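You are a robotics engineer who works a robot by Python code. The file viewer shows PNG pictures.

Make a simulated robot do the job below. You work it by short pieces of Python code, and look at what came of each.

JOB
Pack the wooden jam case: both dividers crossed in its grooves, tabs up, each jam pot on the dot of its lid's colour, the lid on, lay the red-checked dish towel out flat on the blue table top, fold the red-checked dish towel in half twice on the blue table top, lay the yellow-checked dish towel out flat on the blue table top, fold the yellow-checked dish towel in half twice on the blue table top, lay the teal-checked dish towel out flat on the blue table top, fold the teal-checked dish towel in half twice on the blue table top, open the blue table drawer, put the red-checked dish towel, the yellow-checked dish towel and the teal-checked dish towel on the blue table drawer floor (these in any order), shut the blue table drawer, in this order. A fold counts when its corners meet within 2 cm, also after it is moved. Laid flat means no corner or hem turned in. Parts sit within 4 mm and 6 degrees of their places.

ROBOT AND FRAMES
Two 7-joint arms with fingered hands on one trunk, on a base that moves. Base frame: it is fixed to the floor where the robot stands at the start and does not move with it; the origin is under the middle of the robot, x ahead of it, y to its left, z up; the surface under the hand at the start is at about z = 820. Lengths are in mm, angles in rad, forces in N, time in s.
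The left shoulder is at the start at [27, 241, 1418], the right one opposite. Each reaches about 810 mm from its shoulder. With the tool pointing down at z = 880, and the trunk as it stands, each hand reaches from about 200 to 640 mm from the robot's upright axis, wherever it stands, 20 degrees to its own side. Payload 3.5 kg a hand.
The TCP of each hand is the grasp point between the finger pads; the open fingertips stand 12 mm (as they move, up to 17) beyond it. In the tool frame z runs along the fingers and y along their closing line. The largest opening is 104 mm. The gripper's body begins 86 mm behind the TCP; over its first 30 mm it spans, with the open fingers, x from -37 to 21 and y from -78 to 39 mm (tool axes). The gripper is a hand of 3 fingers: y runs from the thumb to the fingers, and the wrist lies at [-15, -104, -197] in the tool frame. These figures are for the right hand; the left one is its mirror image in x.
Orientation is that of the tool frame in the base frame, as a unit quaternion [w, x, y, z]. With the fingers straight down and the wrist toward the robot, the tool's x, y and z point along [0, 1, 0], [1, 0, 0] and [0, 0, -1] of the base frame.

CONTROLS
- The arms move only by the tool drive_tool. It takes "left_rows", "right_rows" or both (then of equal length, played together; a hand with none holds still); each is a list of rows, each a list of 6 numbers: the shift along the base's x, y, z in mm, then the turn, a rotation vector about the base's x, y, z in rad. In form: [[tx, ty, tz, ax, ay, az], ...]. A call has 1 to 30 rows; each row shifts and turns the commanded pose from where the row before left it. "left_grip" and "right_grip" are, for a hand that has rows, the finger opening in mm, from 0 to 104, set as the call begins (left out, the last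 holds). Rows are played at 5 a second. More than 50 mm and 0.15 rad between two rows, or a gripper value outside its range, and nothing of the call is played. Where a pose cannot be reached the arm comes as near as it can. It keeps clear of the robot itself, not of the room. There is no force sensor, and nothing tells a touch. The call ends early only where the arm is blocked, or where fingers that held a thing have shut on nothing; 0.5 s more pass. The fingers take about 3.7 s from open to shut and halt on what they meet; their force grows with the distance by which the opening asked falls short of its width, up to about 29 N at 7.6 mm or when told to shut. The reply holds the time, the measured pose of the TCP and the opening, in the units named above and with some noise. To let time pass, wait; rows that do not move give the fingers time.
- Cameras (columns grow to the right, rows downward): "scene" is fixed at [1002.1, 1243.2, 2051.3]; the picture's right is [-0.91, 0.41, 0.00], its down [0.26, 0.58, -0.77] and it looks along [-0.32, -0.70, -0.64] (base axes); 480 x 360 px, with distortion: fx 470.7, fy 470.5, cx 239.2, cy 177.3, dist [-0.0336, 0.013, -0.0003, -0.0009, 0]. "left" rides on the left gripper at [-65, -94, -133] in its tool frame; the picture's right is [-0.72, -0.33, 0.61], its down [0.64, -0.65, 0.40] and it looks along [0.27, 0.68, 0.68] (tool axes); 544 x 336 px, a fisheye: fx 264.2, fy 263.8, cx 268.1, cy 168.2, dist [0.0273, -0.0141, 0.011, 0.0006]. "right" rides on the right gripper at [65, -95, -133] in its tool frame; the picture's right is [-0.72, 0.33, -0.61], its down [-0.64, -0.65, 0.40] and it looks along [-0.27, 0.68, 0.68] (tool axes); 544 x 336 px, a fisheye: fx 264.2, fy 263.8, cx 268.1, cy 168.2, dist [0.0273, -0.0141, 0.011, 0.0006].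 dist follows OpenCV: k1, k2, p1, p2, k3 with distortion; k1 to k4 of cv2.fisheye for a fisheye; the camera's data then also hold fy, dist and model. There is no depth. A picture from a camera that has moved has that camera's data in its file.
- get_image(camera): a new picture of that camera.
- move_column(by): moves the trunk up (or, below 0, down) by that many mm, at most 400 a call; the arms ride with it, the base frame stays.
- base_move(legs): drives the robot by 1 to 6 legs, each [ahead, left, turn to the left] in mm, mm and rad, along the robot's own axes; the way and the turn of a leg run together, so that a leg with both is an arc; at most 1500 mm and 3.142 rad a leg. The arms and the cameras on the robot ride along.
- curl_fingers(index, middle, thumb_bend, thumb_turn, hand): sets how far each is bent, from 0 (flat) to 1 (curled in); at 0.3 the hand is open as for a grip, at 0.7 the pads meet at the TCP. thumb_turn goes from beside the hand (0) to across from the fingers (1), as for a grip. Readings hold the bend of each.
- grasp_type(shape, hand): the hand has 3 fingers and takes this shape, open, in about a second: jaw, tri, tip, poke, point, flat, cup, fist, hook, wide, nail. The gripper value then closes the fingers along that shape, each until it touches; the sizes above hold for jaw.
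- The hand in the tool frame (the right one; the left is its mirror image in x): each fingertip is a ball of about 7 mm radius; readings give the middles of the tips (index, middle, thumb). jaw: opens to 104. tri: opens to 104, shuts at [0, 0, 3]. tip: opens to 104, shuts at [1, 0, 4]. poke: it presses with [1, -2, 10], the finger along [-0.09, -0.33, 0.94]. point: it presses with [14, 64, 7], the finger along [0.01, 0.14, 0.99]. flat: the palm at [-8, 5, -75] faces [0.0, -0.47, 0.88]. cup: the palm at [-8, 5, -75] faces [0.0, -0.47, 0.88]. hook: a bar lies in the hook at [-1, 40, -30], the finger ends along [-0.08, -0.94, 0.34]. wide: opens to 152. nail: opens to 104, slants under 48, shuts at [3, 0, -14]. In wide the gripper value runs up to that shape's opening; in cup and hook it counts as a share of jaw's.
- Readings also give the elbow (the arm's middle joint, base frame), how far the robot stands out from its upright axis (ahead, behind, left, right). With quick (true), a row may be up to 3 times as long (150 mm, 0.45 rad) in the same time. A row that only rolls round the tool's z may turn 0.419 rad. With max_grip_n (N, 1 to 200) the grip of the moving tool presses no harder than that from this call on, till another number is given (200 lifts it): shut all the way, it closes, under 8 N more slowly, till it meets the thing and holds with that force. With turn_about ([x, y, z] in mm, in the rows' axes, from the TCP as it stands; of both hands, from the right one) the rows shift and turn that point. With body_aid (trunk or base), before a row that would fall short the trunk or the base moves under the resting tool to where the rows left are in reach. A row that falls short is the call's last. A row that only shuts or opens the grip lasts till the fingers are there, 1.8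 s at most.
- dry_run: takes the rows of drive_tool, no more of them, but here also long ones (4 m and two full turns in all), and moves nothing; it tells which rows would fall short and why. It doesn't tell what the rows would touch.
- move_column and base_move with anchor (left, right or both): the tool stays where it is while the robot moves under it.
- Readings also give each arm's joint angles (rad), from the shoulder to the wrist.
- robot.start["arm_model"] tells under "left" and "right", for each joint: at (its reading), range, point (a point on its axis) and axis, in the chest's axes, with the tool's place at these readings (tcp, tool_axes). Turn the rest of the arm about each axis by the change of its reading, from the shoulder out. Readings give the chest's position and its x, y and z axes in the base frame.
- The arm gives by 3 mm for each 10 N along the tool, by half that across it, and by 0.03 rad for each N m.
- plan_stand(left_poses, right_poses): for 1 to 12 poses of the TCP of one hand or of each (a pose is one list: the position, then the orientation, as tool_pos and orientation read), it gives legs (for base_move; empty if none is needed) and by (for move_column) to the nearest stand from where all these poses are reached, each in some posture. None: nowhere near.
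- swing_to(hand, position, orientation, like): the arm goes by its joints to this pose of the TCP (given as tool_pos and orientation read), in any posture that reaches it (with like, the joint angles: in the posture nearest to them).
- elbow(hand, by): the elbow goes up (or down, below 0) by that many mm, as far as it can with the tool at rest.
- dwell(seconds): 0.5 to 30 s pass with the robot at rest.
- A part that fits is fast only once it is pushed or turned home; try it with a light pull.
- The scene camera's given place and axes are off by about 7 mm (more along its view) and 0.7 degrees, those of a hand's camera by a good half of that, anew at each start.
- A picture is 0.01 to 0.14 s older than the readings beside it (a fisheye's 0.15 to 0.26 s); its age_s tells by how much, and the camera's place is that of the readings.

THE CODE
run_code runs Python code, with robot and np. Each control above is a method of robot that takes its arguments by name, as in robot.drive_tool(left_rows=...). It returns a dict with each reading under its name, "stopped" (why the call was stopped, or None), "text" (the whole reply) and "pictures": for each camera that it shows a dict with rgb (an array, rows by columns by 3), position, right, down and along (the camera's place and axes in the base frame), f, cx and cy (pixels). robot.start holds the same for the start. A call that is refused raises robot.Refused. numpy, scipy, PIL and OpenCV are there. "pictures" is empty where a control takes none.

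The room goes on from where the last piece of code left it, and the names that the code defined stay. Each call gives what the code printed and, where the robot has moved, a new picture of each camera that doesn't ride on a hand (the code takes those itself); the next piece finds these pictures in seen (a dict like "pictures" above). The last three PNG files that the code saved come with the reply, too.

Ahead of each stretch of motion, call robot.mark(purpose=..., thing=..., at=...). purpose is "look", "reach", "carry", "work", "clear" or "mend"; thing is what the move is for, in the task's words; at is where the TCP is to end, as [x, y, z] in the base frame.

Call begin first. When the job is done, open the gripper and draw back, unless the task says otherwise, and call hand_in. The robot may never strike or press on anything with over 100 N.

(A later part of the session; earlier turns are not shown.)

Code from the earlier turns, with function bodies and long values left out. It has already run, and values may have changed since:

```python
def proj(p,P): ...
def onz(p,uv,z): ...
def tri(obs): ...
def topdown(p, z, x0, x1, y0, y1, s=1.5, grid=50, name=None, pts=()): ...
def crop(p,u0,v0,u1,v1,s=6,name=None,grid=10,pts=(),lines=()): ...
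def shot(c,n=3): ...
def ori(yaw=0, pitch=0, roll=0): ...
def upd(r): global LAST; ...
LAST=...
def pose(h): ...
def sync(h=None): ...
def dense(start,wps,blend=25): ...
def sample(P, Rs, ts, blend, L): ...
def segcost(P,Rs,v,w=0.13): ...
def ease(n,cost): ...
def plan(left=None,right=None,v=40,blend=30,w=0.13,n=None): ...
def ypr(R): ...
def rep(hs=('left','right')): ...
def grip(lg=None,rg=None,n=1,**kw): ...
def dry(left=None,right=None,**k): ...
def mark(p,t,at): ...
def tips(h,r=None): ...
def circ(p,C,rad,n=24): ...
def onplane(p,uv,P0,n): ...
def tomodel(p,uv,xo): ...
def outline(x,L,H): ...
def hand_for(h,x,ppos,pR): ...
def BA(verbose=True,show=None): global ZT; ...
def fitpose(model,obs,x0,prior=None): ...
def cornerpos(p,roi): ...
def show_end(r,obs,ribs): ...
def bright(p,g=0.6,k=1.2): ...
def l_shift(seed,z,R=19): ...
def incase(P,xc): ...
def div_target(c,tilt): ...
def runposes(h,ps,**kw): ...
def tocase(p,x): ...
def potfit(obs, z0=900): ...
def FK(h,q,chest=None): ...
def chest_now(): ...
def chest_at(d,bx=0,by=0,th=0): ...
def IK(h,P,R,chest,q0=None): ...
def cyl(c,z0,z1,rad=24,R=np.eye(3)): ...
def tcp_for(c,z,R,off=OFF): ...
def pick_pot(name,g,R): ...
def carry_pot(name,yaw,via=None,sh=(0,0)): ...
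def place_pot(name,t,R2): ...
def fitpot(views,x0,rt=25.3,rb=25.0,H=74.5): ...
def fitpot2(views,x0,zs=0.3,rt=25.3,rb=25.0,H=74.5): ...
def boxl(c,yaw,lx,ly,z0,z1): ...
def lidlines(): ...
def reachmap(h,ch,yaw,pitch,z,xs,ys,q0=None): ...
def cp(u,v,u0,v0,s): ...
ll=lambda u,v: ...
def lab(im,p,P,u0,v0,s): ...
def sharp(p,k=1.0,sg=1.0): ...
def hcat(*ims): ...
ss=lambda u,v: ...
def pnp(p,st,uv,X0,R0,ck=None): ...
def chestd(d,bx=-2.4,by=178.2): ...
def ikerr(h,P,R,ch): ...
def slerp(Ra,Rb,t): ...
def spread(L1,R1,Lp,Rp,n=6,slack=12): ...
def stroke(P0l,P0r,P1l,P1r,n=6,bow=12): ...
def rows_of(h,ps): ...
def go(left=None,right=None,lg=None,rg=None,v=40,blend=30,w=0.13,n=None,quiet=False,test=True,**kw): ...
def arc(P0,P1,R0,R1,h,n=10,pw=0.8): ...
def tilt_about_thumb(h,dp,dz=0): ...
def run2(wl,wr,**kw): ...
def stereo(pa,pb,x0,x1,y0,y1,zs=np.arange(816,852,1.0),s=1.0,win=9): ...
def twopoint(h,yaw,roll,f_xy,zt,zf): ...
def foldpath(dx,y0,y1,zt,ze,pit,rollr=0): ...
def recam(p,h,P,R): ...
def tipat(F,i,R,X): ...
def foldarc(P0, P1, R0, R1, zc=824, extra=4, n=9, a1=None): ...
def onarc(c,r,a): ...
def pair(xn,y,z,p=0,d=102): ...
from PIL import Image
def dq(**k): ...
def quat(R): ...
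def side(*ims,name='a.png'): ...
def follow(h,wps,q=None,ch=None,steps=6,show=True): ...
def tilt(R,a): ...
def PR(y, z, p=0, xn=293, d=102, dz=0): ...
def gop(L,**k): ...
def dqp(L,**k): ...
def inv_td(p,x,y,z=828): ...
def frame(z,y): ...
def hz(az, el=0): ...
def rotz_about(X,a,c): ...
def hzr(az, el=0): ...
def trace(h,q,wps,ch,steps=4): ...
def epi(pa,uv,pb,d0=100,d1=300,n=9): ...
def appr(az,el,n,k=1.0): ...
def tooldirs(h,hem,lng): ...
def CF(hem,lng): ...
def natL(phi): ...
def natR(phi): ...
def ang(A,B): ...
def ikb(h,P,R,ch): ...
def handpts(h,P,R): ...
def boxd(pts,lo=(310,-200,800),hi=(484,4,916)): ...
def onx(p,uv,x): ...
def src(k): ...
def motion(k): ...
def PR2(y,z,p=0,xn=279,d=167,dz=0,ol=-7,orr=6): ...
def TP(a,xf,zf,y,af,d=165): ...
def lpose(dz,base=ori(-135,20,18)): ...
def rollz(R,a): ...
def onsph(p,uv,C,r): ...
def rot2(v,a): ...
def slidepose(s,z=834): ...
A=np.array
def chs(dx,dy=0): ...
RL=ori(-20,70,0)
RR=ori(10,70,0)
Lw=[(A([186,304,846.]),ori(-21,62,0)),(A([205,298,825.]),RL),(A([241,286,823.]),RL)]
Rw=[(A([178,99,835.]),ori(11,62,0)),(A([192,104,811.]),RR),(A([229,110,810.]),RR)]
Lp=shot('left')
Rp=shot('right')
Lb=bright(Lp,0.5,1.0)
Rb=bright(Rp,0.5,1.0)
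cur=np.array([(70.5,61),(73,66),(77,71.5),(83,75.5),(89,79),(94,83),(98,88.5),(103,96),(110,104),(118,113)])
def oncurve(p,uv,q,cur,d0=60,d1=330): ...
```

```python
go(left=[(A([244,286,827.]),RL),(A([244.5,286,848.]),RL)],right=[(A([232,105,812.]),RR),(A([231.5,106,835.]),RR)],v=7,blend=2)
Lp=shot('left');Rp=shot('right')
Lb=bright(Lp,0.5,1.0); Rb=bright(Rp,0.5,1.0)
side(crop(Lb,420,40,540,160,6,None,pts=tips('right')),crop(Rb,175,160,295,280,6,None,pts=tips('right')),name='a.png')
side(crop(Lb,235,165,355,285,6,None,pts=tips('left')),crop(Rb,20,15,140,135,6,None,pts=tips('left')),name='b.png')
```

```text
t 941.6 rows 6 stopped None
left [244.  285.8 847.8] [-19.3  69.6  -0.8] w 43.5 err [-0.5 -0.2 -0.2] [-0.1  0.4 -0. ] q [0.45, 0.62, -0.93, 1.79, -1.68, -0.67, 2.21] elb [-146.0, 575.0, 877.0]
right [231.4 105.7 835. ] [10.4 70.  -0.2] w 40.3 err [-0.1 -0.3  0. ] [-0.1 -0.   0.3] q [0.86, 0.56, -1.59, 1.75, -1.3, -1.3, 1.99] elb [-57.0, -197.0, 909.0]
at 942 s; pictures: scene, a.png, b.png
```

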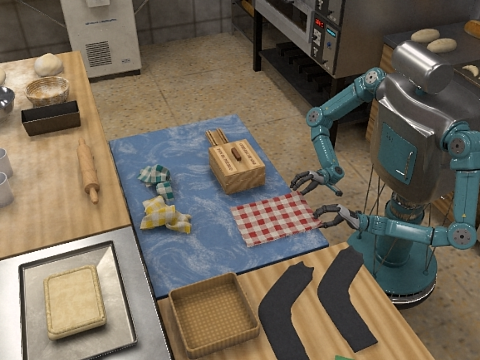

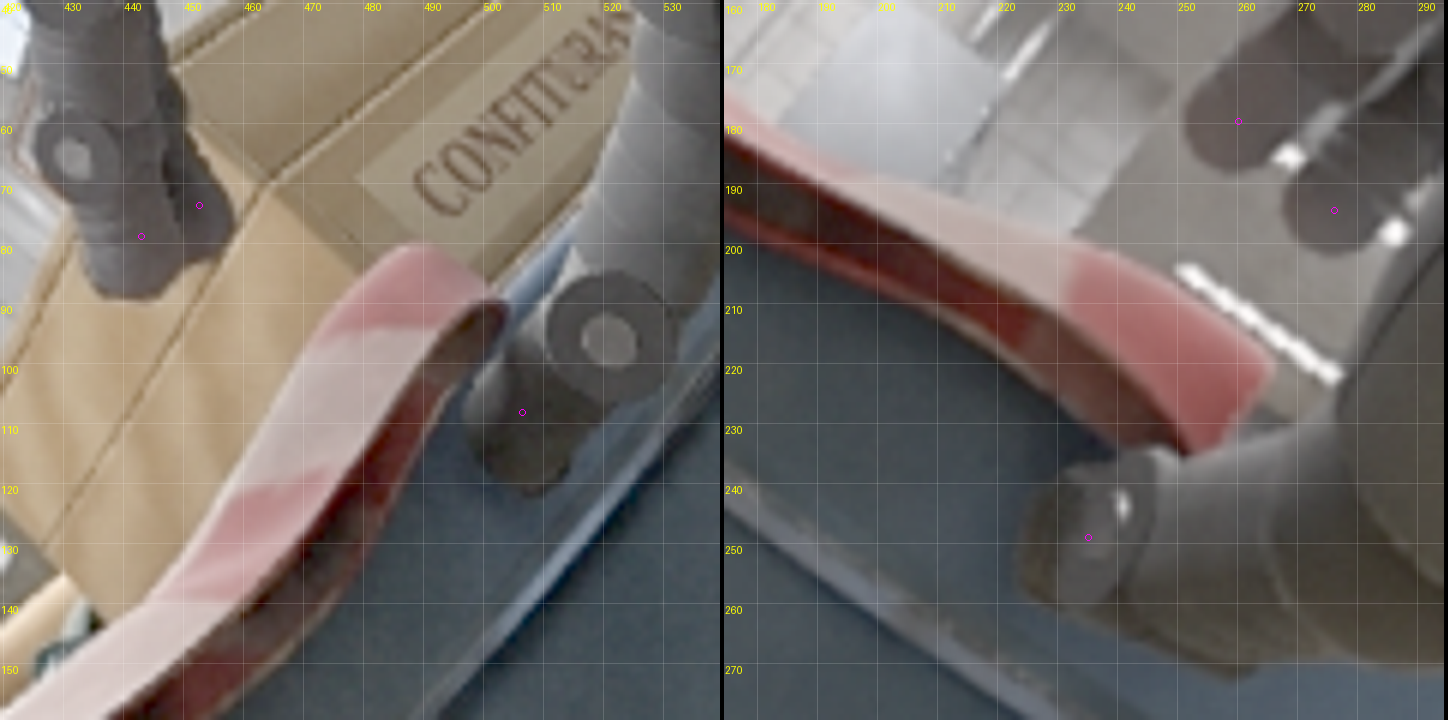

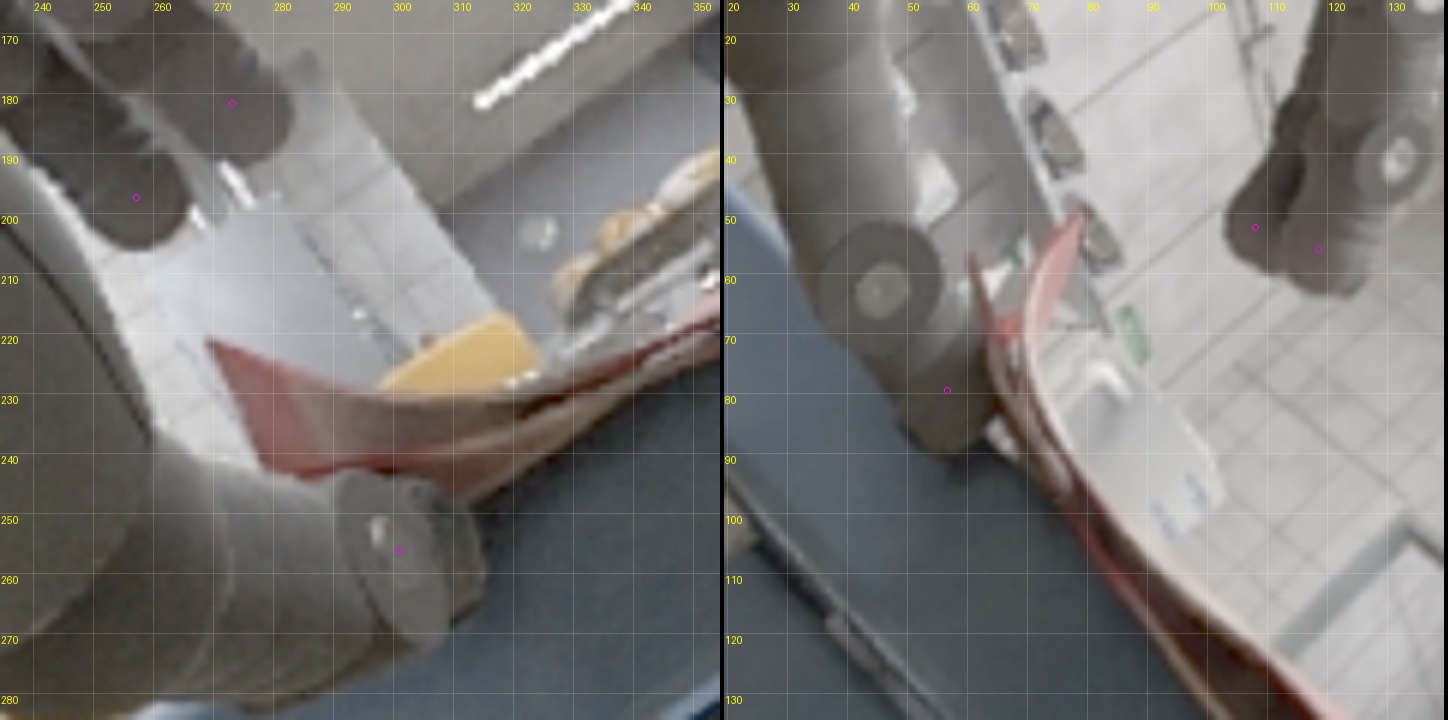

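```python
def intool(h,X):
    P,R=pose(h); return (R.T@(np.array(X)-P)).round(1)
for nm,h,ul,ur in (('low1','right',(492,106),(224.5,218.5)),('top1','right',(492.5,94.5),(230,211)),('thumb','right',(506,113.5),(234,248)),('idx','right',(441,82),(259.5,180)),
                   ('L top tip','left',(269,221),(79.5,49.5)),('L thumb','left',(302,256),(56,84)),('L idx','left',(273,182),(118,58))):
    X,e=tri([(Lp,ul),(Rp,ur)]); print(nm,X.round(1),np.round(e,1).ravel(),intool(h,X))
for h in ('left','right'): print([intool(h,t) for t in tips(h)])
for X in epi(Rp,(60.5,57),None,180,260,9): print(np.round(X,1),intool('left',X),proj(Lp,X).round())
for X in epi(Lp,(503.5,91),None,180,260,9): print(np.round(X,1),intool('right',X),proj(Rp,X).round())
```

```text
low1 [219.9 121.7 816.5] [-0.7 -1.2 -1.1  1.2] [ 17.8 -20.3  -1.6]
top1 [211.4 122.4 821. ] [-0.4 -0.6 -0.6  0.7] [ 20.  -18.9 -10.9]
thumb [228.7 105.1 805.7] [-1.  -1.6 -1.5  1.6] [ -0.1 -28.5   7.4]
idx [248.2 113.9 861.6] [-0.3 -0.5 -0.4  0.4] [ 5.1 31.2  7.8]
L top tip [232.5 291.9 847.3] [-0.6 -1.2 -0.7  0.7] [  1.8  -4.9 -11.9]
L thumb [240.5 287.5 818. ] [ 0.9  1.8  1.2 -1. ] [  0.5 -29.3   6.7]
L idx [256.4 276.2 873.9] [ 0.5  0.9  0.6 -0.6] [-4.9 29.6  4.9]
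[array([-5.8, 29.1,  3.2]), array([11.1, 28.5,  4. ]), array([ -0.3, -29.3,   3.4])]
[array([ 6., 29.,  4.]), array([-11.3,  28.5,   4.1]), array([ -0.2, -28.7,   4. ])]
[190.5 259.6 822.6] [-42.8 -38.2 -29.9] [345. 207.]
[197.6 266.4 824.4] [-34.  -34.9 -26.4] [329. 216.]
[204.8 273.2 826.2] [-25.2 -31.7 -23. ] [314. 224.]
[211.9 279.9 828. ] [-16.4 -28.4 -19.5] [301. 231.]
[219.  286.7 829.8] [ -7.6 -25.2 -16. ] [289. 237.]
[226.2 293.5 831.6] [  1.2 -21.9 -12.5] [279. 242.]
[233.3 300.2 833.4] [ 10.  -18.6  -9.1] [269. 247.]
[240.4 307.  835.3] [ 18.8 -15.4  -5.6] [260. 251.]
[247.6 313.8 837.1] [ 27.5 -12.1  -2.1] [253. 255.]
[189.2 139.5 815.3] [ 40.8 -30.6 -26.7] [204. 195.]
[195.2 131.5 815.7] [ 31.9 -28.7 -22.5] [216. 206.]
[201.3 123.6 816.1] [ 23.  -26.8 -18.4] [226. 216.]
[207.3 115.6 816.4] [ 14.1 -24.9 -14.3] [236. 224.]
[213.4 107.7 816.8] [  5.2 -23.  -10.1] [245. 232.]
[219.4  99.7 817.2] [ -3.8 -21.1  -6. ] [253. 240.]
[225.4  91.7 817.6] [-12.7 -19.3  -1.9] [261. 246.]
[231.5  83.8 817.9] [-21.6 -17.4   2.3] [268. 252.]
[237.5  75.8 818.3] [-30.5 -15.5   6.4] [274. 257.]
at 942 s; pictures: none, as the robot has not moved
```

```python
mark('reach','red-checked dish towel',[240,281,835])
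go(left=[(A([240.5,281,835.]),RL)],right=[(A([224,111.5,826.]),RR)],lg=0,rg=0,n=7,max_grip_n=26)
grip(lg=0,rg=0,n=1)
Lp=shot('left');Rp=shot('right')
Lb=bright(Lp,0.5,1.0); Rb=bright(Rp,0.5,1.0)
side(crop(Lb,420,40,540,160,6,None,pts=tips('right')),crop(Rb,175,160,295,280,6,None,pts=tips('right')),name='a.png')
side(crop(Lb,235,165,355,285,6,None,pts=tips('left')),crop(Rb,20,15,140,135,6,None,pts=tips('left')),name='b.png')
```

```text
t 944.1 rows 7 stopped None
left [236.9 280.9 834. ] [-20.3  69.7   0.3] w 0.0 err [-3.6 -0.1 -1. ] [ 0.2  0.3 -0.1] q [0.44, 0.61, -0.96, 1.76, -1.73, -0.7, 2.24] elb [-149.0, 571.1, 874.0]
right [224.2 111.6 825.9] [10.5 70.1 -0.1] w 0.0 err [ 0.2  0.1 -0.1] [-0.  -0.1  0.4] q [0.84, 0.53, -1.6, 1.72, -1.32, -1.32, 2.0] elb [-61.0, -191.0, 903.0]
t 944.8 stopped None [('left', 0.0, [236.7, 280.4, 833.3]), ('right', 0.0, [224.2, 111.4, 825.8])]
at 945 s; pictures: scene, a.png, b.png
```

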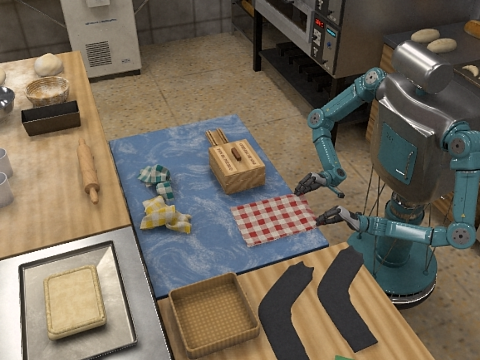

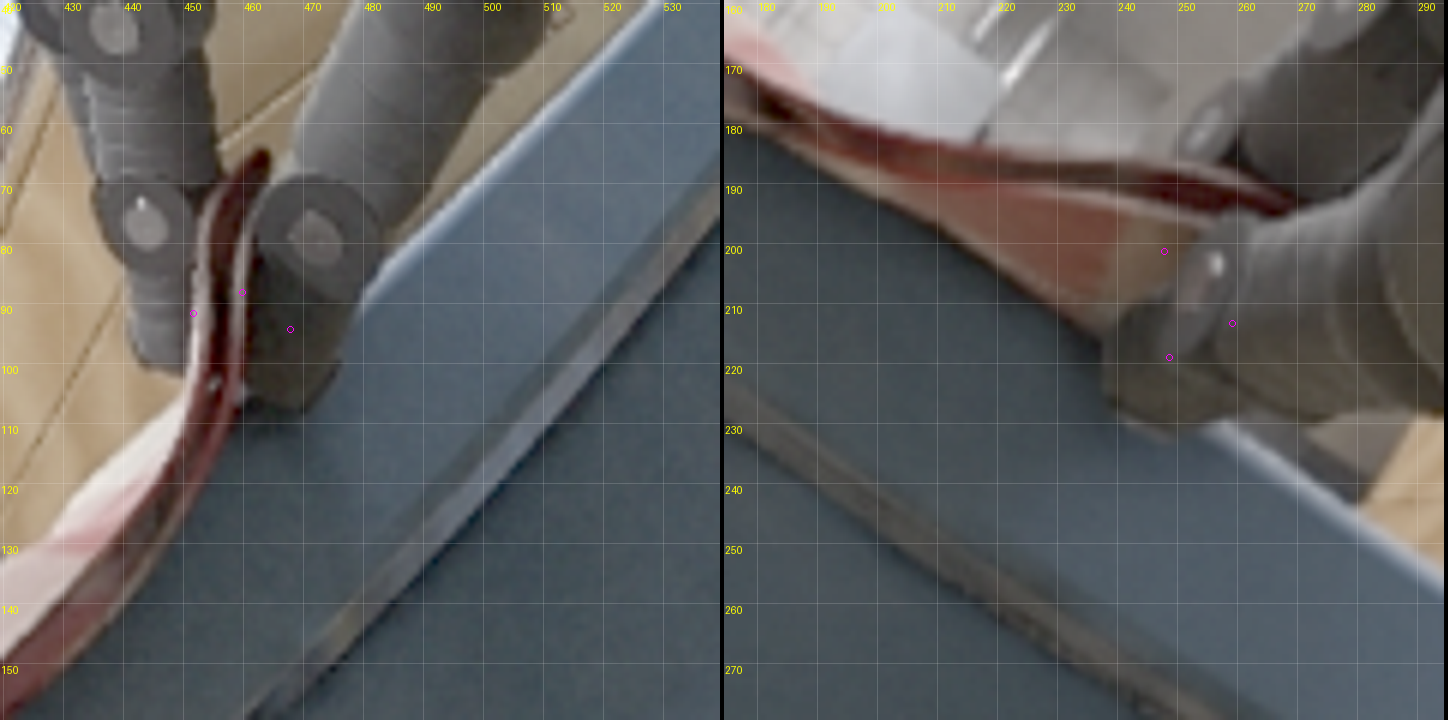

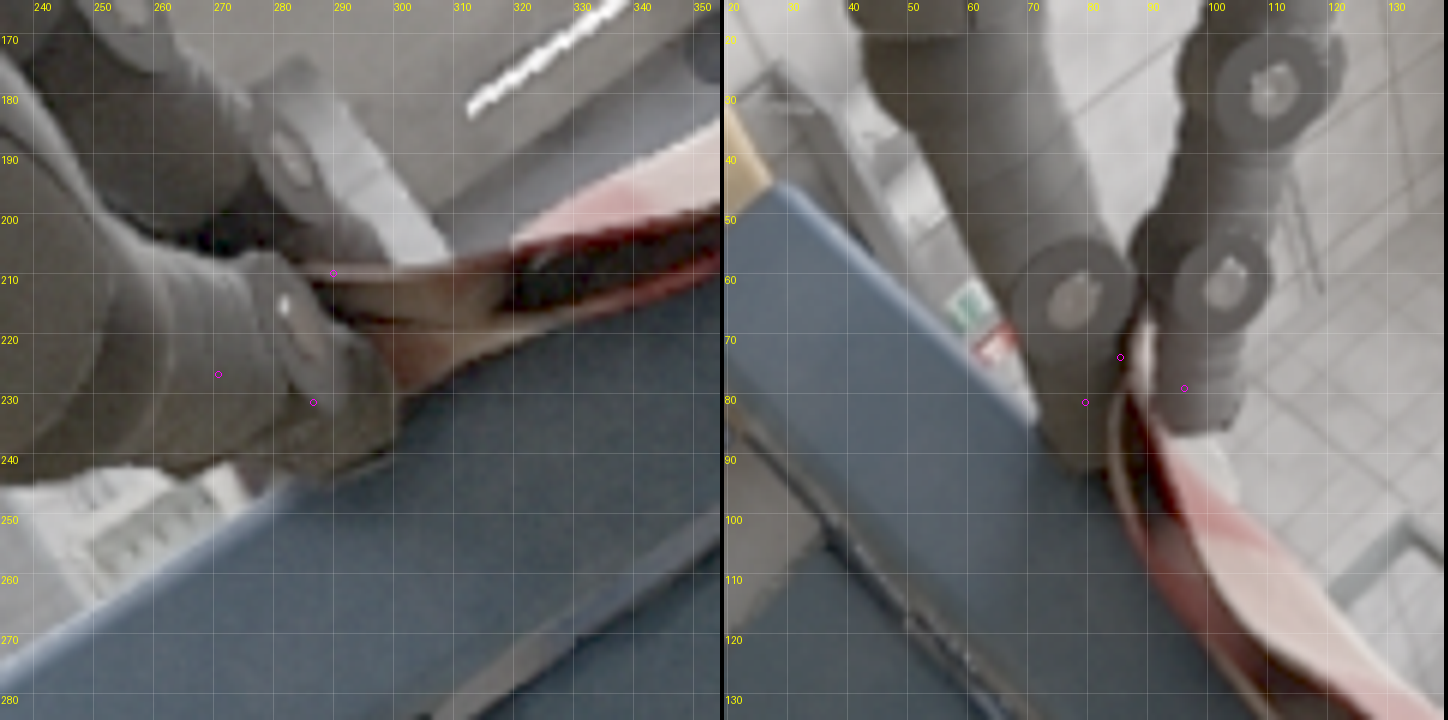

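```python
S=shot('scene',5)
a=topdown(S,818,560,920,-150,480,2,name='a.png')
print(chest_now()[0], LAST.keys())
```

```text
[-245.5  177.3 1127.4] dict_keys(['stopped', 'text', 't', 'left_tool_pos', 'left_orientation', 'left_gripper_width', 'left_shape', 'left_bend', 'left_fingertips', 'left_joint angles', 'left_elbow', 'right_tool_pos', 'right_orientation', 'right_gripper_width', 'right_shape', 'right_bend', 'right_fingertips', 'right_joint angles', 'right_elbow', "left joints allow a turn about the tool's z of", "right joints allow a turn about the tool's z of", 'trunk travel left (down, up)', 'robot x, y, heading', 'stands out', 'chest position', 'chest axes', 'pictures'])
at 945 s; pictures: a.png
```

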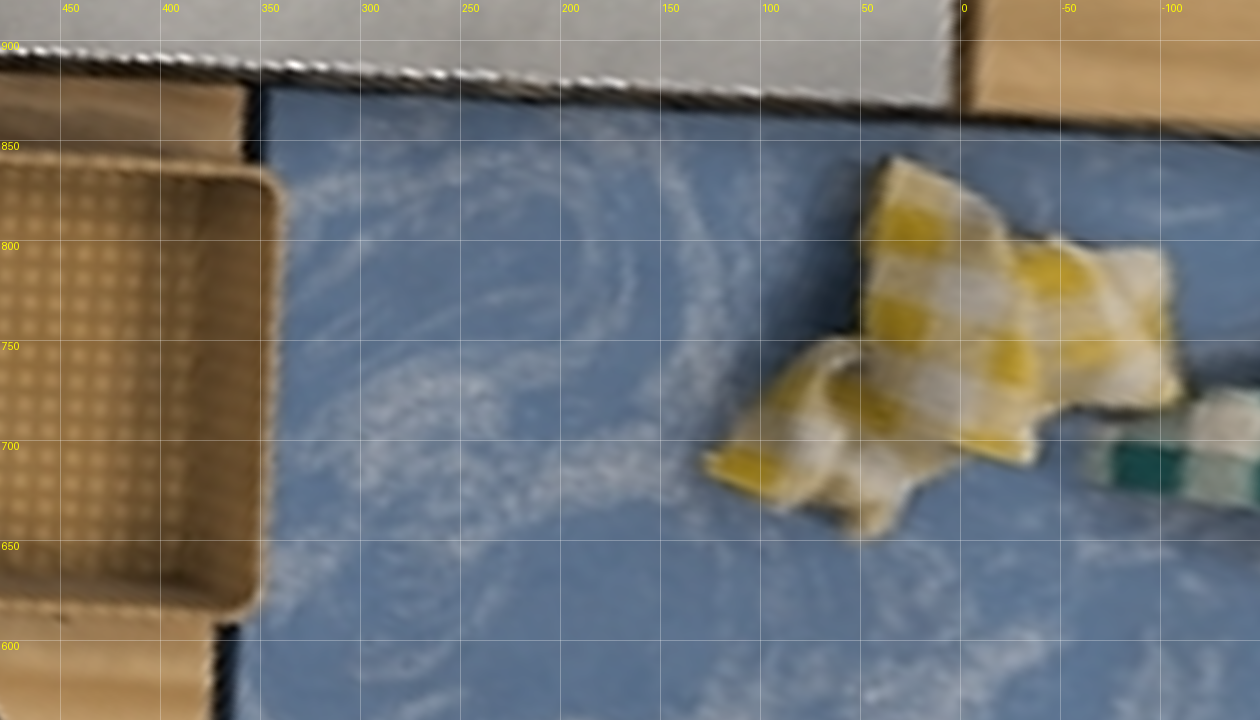

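```python
def strip_pose(x,y,z,p,hd=0,half=85.3,toe=15):
    d=np.array([-np.sin(np.radians(hd)),np.cos(np.radians(hd)),0]); c=np.array([x,y,z],float)
    return (c+half*d,ori(hd,p,-toe)),(c-half*d,ori(hd,p,toe))
W=[strip_pose(228,196,850,68,-4.4),strip_pose(258,200,940,55,-4),strip_pose(320,222,1060,40,-2),strip_pose(350,238,1140,30,0)]
print(dq(left=[a for a,b in W],right=[b for a,b in W],v=25))
ql=follow('left',[a for a,b in W]);qr=follow('right',[b for a,b in W])
ch0=chest_now()
B=325
W2=[strip_pose(350+B,238,1140,30),strip_pose(690,238,1106,30),strip_pose(750,238,1084,30),strip_pose(815,238,1010,30),strip_pose(805,238,950,30),strip_pose(770,238,885,30),strip_pose(725,238,840,30)]
for h,q,i in (('left',ql,0),('right',qr,1)):
    for o in trace(h,q,[w[i] for w in W2],chs(B)): print(h,o[0],round(o[1],1),o[2].round())
```

```text
every row is in reach
   [234.54 281.05 850.  ] [ 0.4   0.59 -0.9   1.84 -1.6  -0.69  2.16] 0.0 [-157.  568.  870.]
   [263.95 285.09 940.  ] [ 0.72  0.72 -0.94  2.14 -0.58 -0.82  1.48] 0.0 [-92. 600. 922.]
   [ 322.98  307.25 1060.  ] [ 1.28  0.72 -0.92  2.03  0.32 -1.08  1.14] 0.0 [  -6.  601. 1026.]
   [ 350.   323.3 1140. ] [ 1.58  0.62 -0.88  1.76  0.7  -1.26  0.95] 0.0 [  29.  577. 1094.]
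   [221.46 110.95 850.  ] [ 0.84  0.56 -1.56  1.84 -1.25 -1.33  1.98] 0.0 [ -61. -197.  906.]
   [252.05 114.91 940.  ] [ 1.05  0.6  -1.39  2.13 -0.66 -1.31  1.64] 0.0 [ -22. -210.  952.]
   [ 317.02  136.75 1060.  ] [ 1.44  0.47 -1.14  1.97  0.14 -1.33  1.34] 0.0 [  44. -176. 1043.]
   [ 350.   152.7 1140. ] [ 1.68  0.33 -1.02  1.64  0.54 -1.35  1.12] 0.0 [  69. -136. 1112.]
left [ 1.52  0.62 -0.9   1.74  0.65 -1.18  0.95] 0.0 [ 352.  576. 1076.]
left [ 1.53  0.51 -0.93  1.44  0.64 -1.    0.84] 0.0 [ 368.  547. 1075.]
left [ 1.5   0.36 -0.98  1.02  0.65 -0.7   0.7 ] 0.0 [ 382.  502. 1060.]
left [ 1.37  0.38 -0.98  1.08  0.53 -0.63  0.78] 0.0 [ 370.  508. 1026.]
left [ 1.18  0.44 -0.94  1.24  0.33 -0.61  0.92] 0.0 [342. 525. 979.]
left [ 0.99  0.49 -0.89  1.42  0.15 -0.63  1.03] 0.0 [307. 541. 942.]
right [ 1.62  0.33 -1.05  1.62  0.48 -1.28  1.13] 0.0 [ 392. -137. 1093.]
right [ 1.62  0.25 -1.07  1.31  0.48 -1.07  1.04] 0.0 [ 397. -112. 1092.]
right [ 1.58  0.09 -1.11  0.85  0.47 -0.72  0.95] 0.0 [ 400.  -65. 1078.]
right [ 1.46  0.12 -1.13  0.91  0.33 -0.67  1.06] 0.0 [ 392.  -72. 1042.]
right [ 1.28  0.19 -1.12  1.1   0.12 -0.7   1.21] 0.0 [372. -93. 993.]
right [ 1.13  0.26 -1.12  1.3  -0.05 -0.77  1.32] 0.0 [ 347. -114.  955.]
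at 945 s; pictures: scene
```

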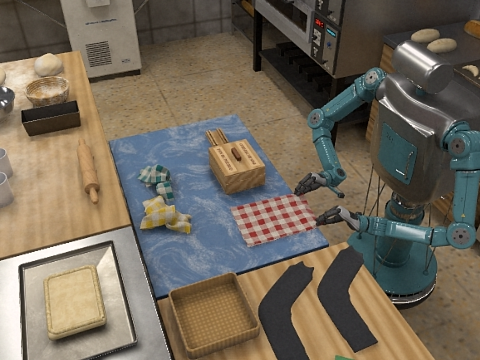

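```python
mark('carry','red-checked dish towel',[675,323,1140])
gop(W,v=22,blend=25)
S=shot('scene');Lp=shot('left');Rp=shot('right')
crop(S,215,110,365,270,6,'a.png')
side(Image.fromarray(Lp['rgb']),Image.fromarray(Rp['rgb']),name='b.png')
```

```text
t 948.9 rows 18 stopped None
left [ 349.4  323.  1139.9] [ -0.   29.9 -15. ] w 0.0 err [-0.6 -0.3 -0.1] [ 0.   0.1 -0. ] q [1.56, 0.6, -0.83, 1.77, 0.69, -1.29, 0.92] elb [32.0, 572.0, 1087.0]
right [ 351.   152.9 1139.9] [-0.3 30.1 15.3] w 0.0 err [ 1.   0.2 -0.1] [ 0.3 -0.1 -0.1] q [1.67, 0.32, -1.01, 1.64, 0.52, -1.36, 1.12] elb [70.0, -135.0, 1108.0]
at 950 s; pictures: scene, a.png, b.png
```

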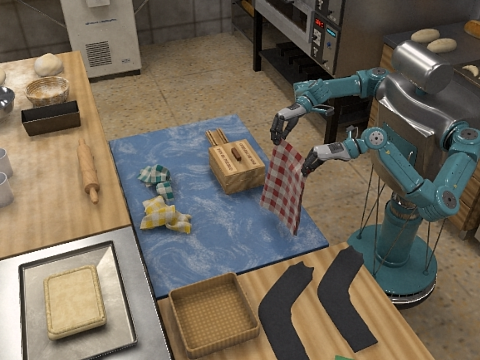

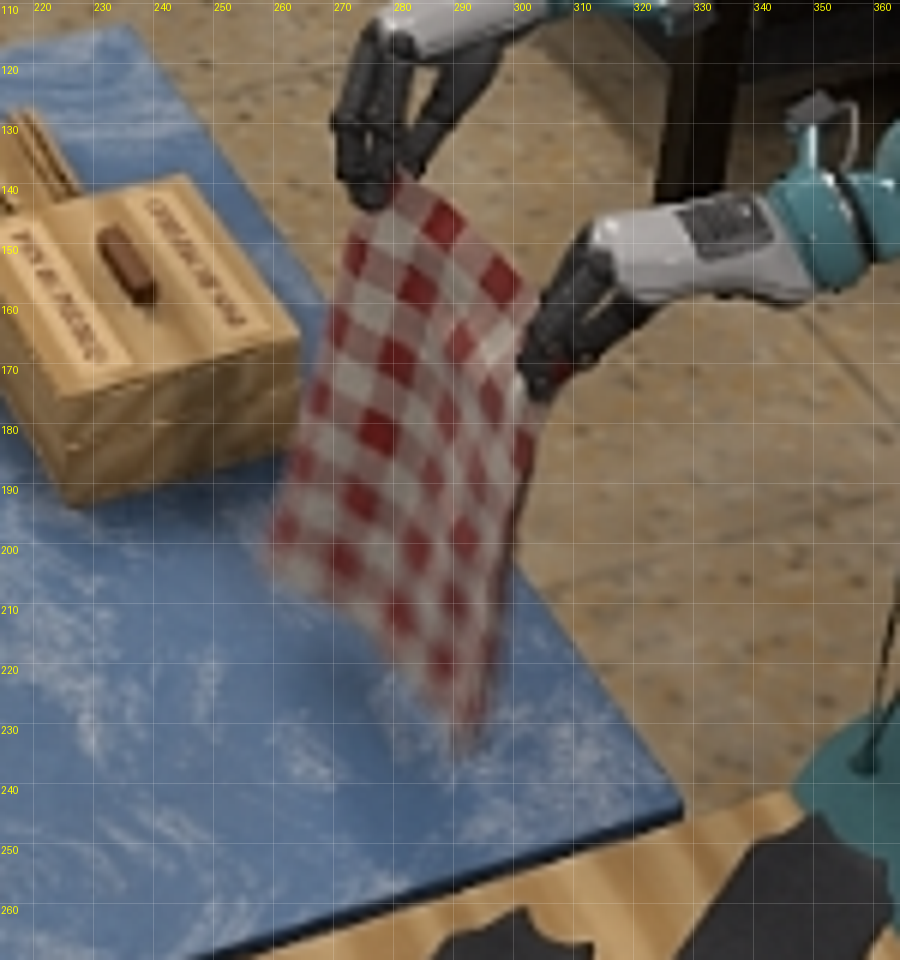

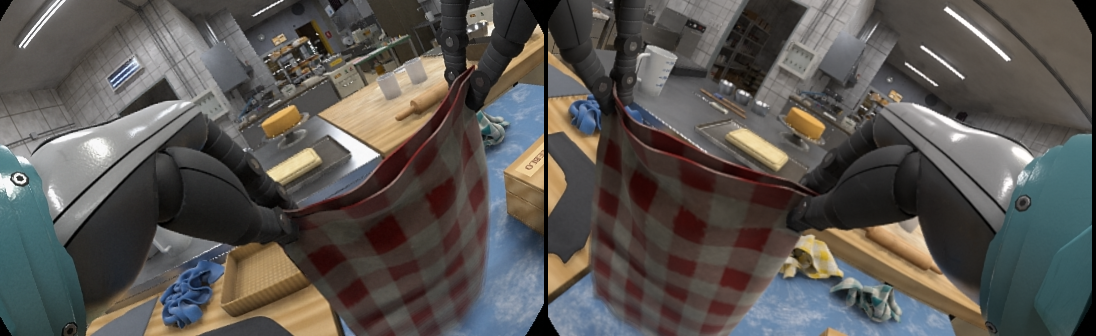

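```python
r=upd(robot.base_move(legs=[[325,0,0]])); print(r['stopped'],r['robot x, y, heading'])
r=upd(robot.elbow(hand='right',by=130)); sync(); rep()
S=shot('scene');Lp=shot('left');Rp=shot('right')
crop(S,130,130,280,290,6,'a.png')
side(Image.fromarray(Lp['rgb']),Image.fromarray(Rp['rgb']),name='b.png')
```

```text
None [22.7, 179.4, 0.006]
left [ 685.1  329.7 1139.4] [  0.3  30.  -15. ] w 0.0 err [0. 0. 0.] [0. 0. 0.] q [1.55, 0.61, -0.84, 1.77, 0.68, -1.28, 0.92] elb [365.0, 578.0, 1088.0]
right [ 687.3  159.9 1138.7] [ 0.1 29.8 15. ] w 0.0 err [0. 0. 0.] [0. 0. 0.] q [2.17, 0.43, -1.7, 1.64, 0.82, -1.03, 1.55] elb [378.0, -156.0, 1234.0]
at 956 s; pictures: scene, a.png, b.png
```

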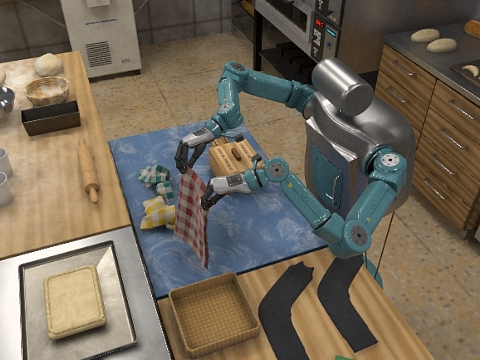

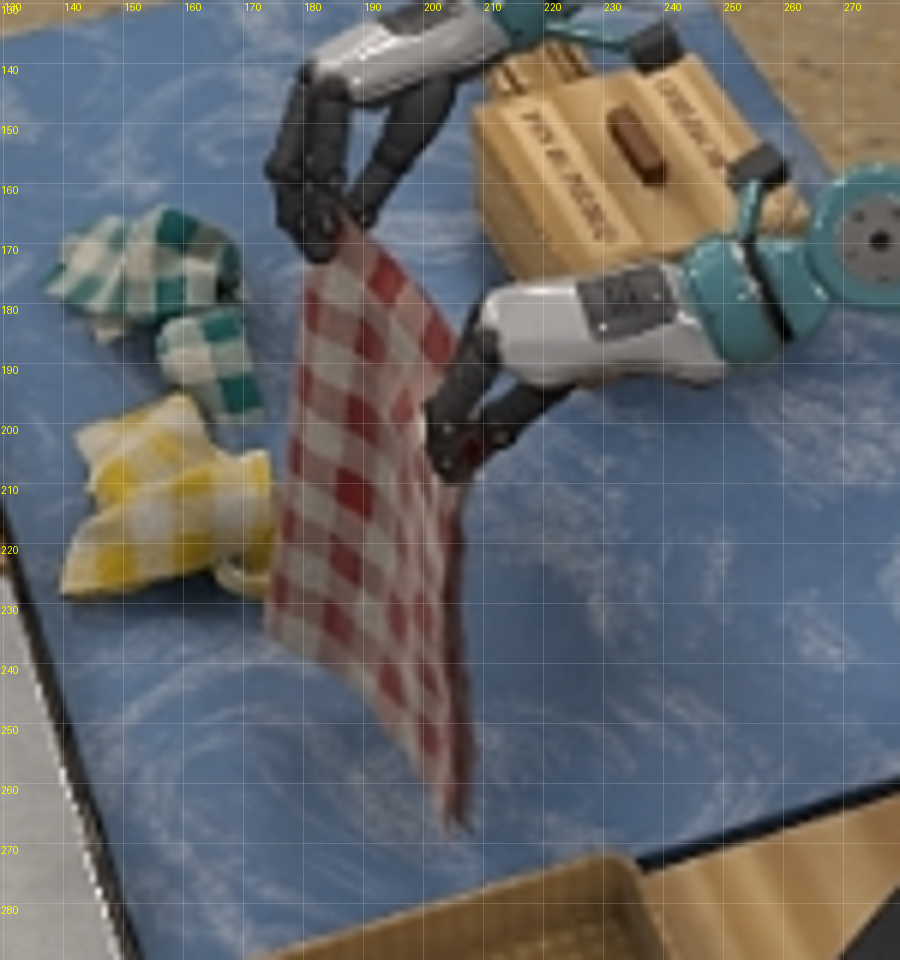

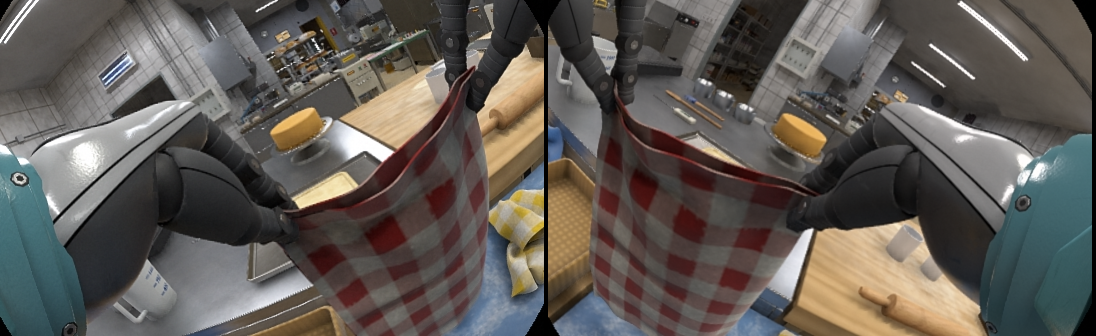

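```python
crop(S,165,150,225,280,8,'a.png',pts=list(tips('left'))+list(tips('right')))
side(crop(bright(Lp),430,170,544,336,5,None),crop(bright(Rp),20,200,200,336,5,None),name='b.png')
X,e=tri([(S,(173,235)),(Lp,(484,283))]);print(X.round(1),np.round(e,1).ravel())
X,e=tri([(S,(206,268)),(Rp,(45,290))]);print(X.round(1),np.round(e,1).ravel())
```

```text
[739.7 134.8 827.8] [ 2.   1.9  1.2 -6.3]
[696.7 331.1 854.2] [ 0.5  0.1  1.  -0.3]
at 956 s; pictures: a.png, b.png
```

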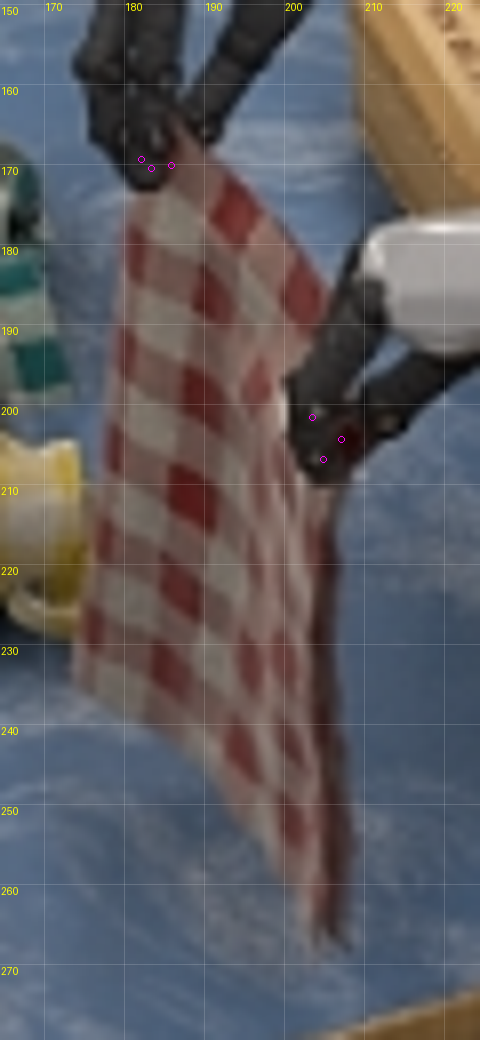

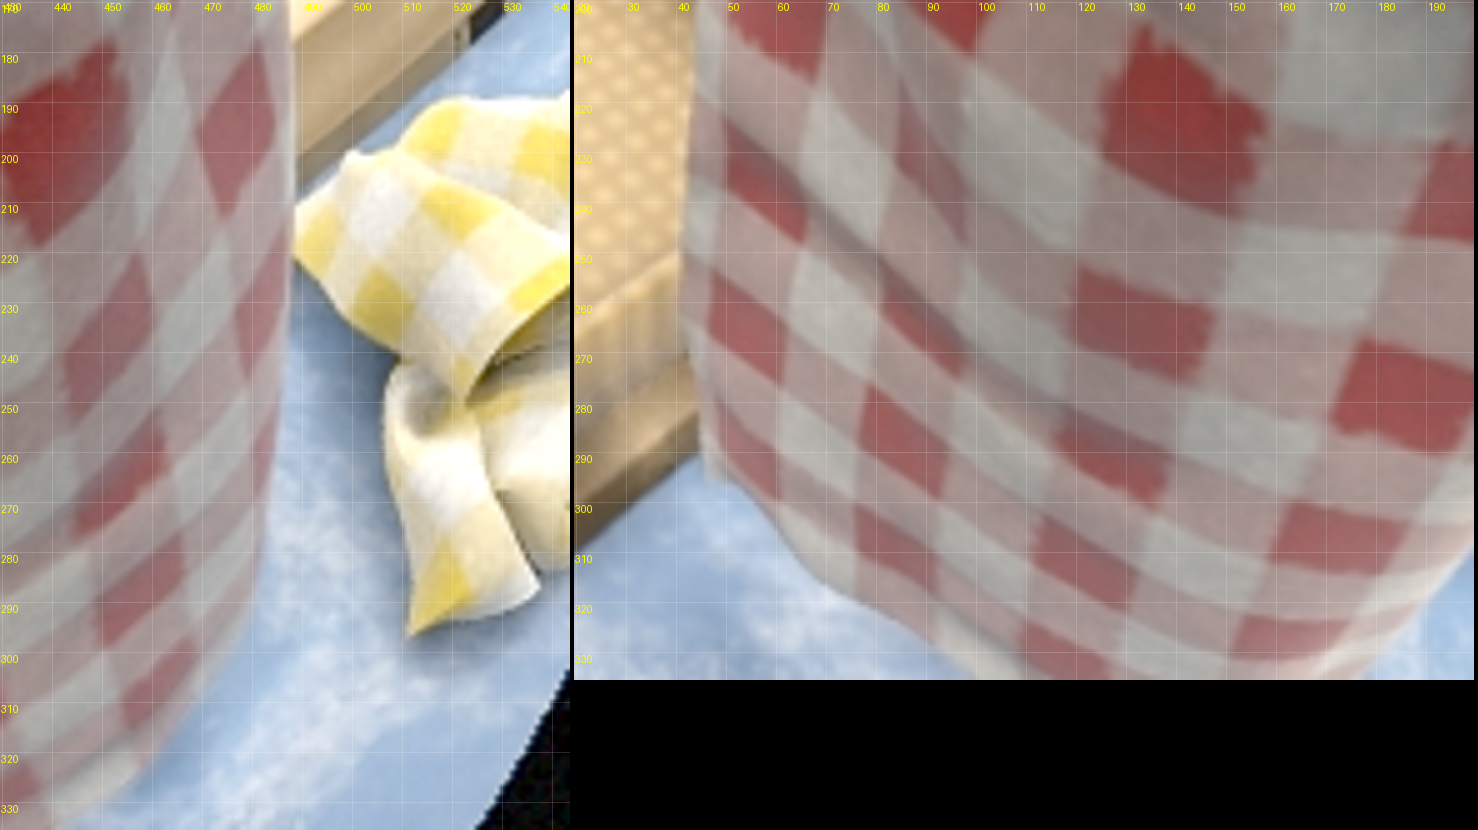

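```python
uv=proj(S,A([690,128,818.])); X,e=tri([(S,uv),(Lp,(511.5,296.5))]); print('yellow tip',X.round(1),np.round(e,1).ravel())
side(crop(bright(Lp),280,50,490,230,4,None),crop(bright(Rp),50,80,280,220,4,None),name='b.png')
```

```text
yellow tip [688.8 123.3 813.1] [-0.  -0.  -0.   0.1]
at 956 s; pictures: b.png
```

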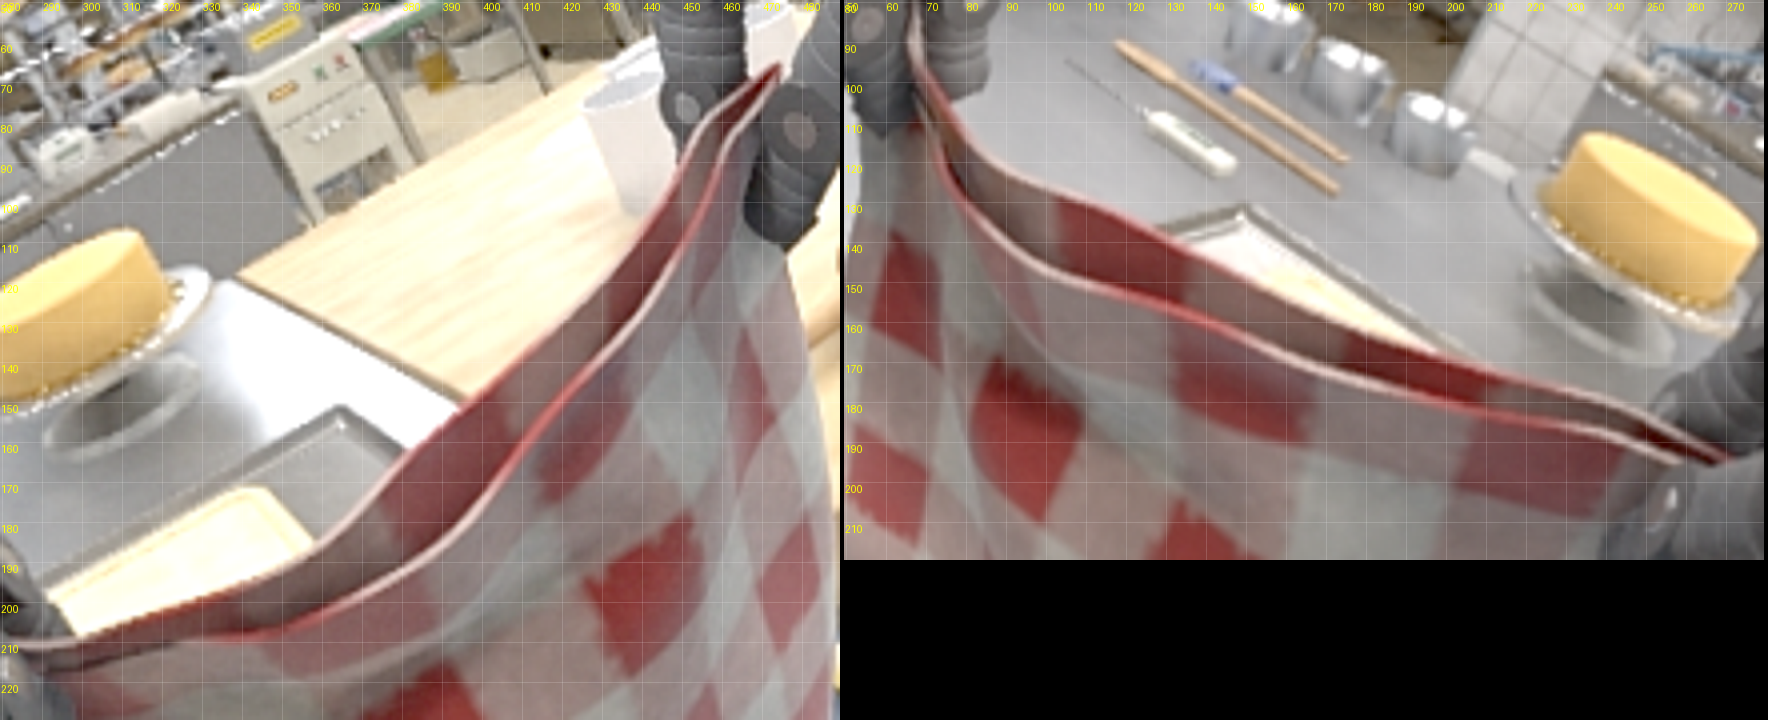

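```python
HF=87.6
mark('work','red-checked dish towel',[812,327,1010])
W=[strip_pose(686,240,1110,30,0,HF),strip_pose(748,240,1084,30,0,HF),strip_pose(812,240,1010,30,0,HF)]
gop(W,v=14,blend=15)
S=shot('scene');Lp=shot('left');Rp=shot('right')
crop(S,110,170,260,300,6,'a.png')
side(Image.fromarray(Lp['rgb']),Image.fromarray(Rp['rgb']),name='b.png')
```

```text
t 959.9 rows 16 stopped None
left [ 812.1  327.8 1010.1] [ -0.2  30.  -14.9] w 0.0 err [0.1 0.2 0.1] [ 0.1  0.  -0.2] q [1.44, 0.38, -0.91, 1.13, 0.6, -0.76, 0.7] elb [386.0, 514.0, 1047.0]
right [ 810.4  152.3 1011.1] [ 0.1 29.8 15. ] w 0.0 err [-1.6 -0.1  1.1] [0.  0.2 0.1] q [1.87, 0.21, -1.78, 1.02, 0.69, -0.61, 1.45] elb [413.0, -93.0, 1147.0]
at 960 s; pictures: scene, a.png, b.png
```

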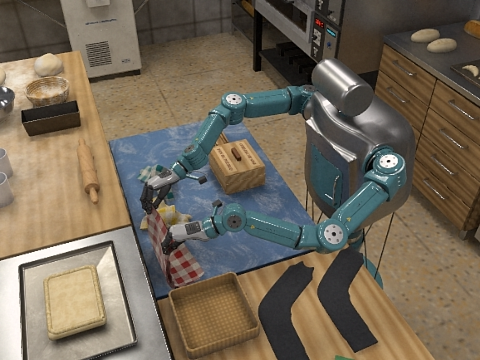

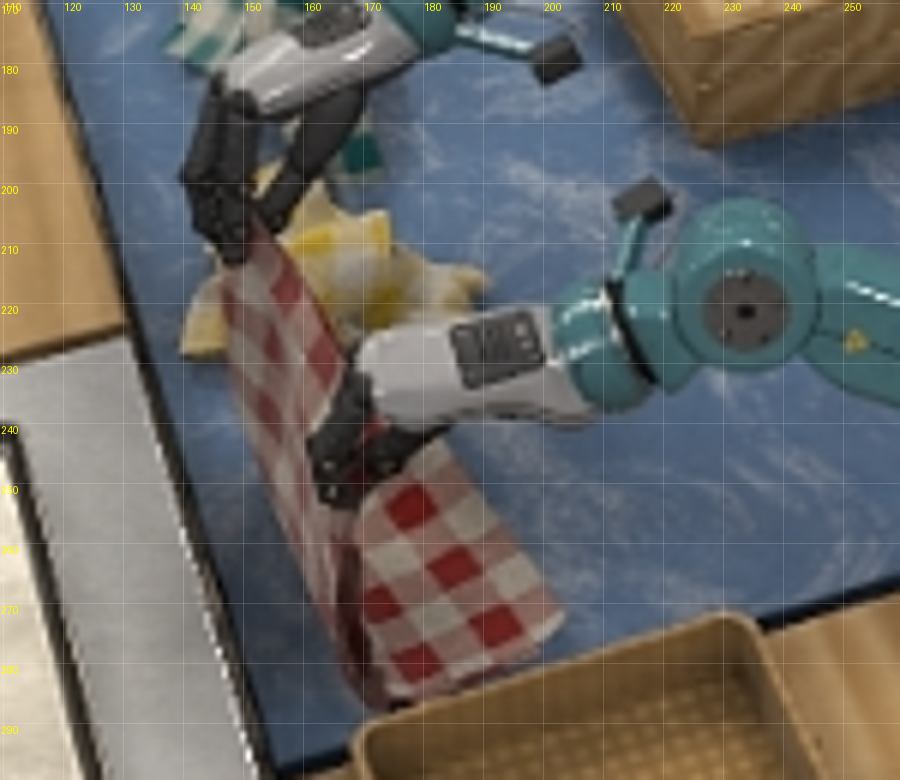

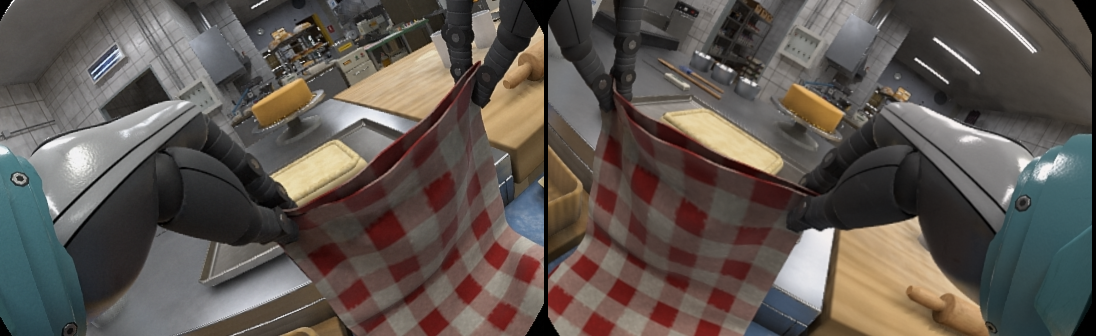

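```python
S=shot('scene',8)
side(topdown(S,821,640,900,100,400,3),crop(sharp(S),160,235,215,295,12,None),name='a.png')
```

```text
at 960 s; pictures: a.png
```

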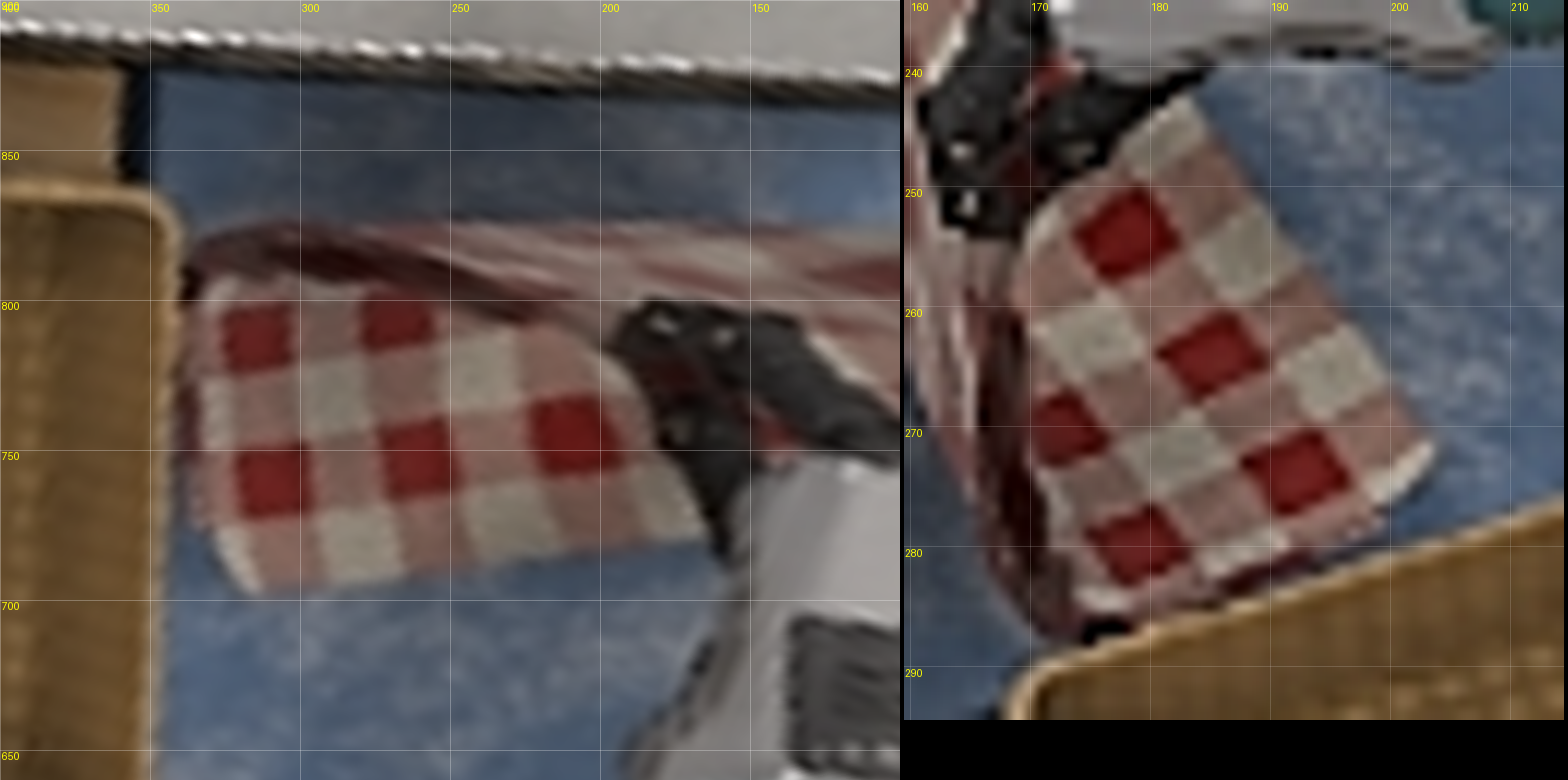

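```python
mark('work','red-checked dish towel',[775,328,905])
W=[strip_pose(806,240,955,30,3,HF),strip_pose(782,238,905,30,6,HF)]
print(dq(left=[a for a,b in W],right=[b for a,b in W],v=14))
gop(W,v=14,blend=15)
S=shot('scene');Lp=shot('left');Rp=shot('right')
crop(S,110,170,260,300,6,'a.png')
side(Image.fromarray(Lp['rgb']),Image.fromarray(Rp['rgb']),name='b.png')
side(crop(bright(Rp,.7,1.1),0,130,200,336,4,None),crop(bright(Lp,.7,1.1),344,130,544,336,4,None),name='c.png')
```

```text
every row is in reach
t 962.6 rows 10 stopped None
left [772.3 325.5 905.7] [  5.7  30.1 -15.1] w 0.0 err [-0.5  0.4  0.7] [-0.1 -0.1 -0.4] q [1.15, 0.41, -0.89, 1.35, 0.18, -0.79, 1.03] elb [351.0, 524.0, 972.0]
right [789.7 150.3 906. ] [ 6.1 29.9 15.1] w 0.0 err [-1.5 -0.6  1. ] [0.  0.1 0.1] q [1.66, 0.28, -1.76, 1.08, 0.35, -0.48, 1.62] elb [409.0, -113.0, 1083.0]
at 963 s; pictures: scene, a.png, b.png, c.png
```

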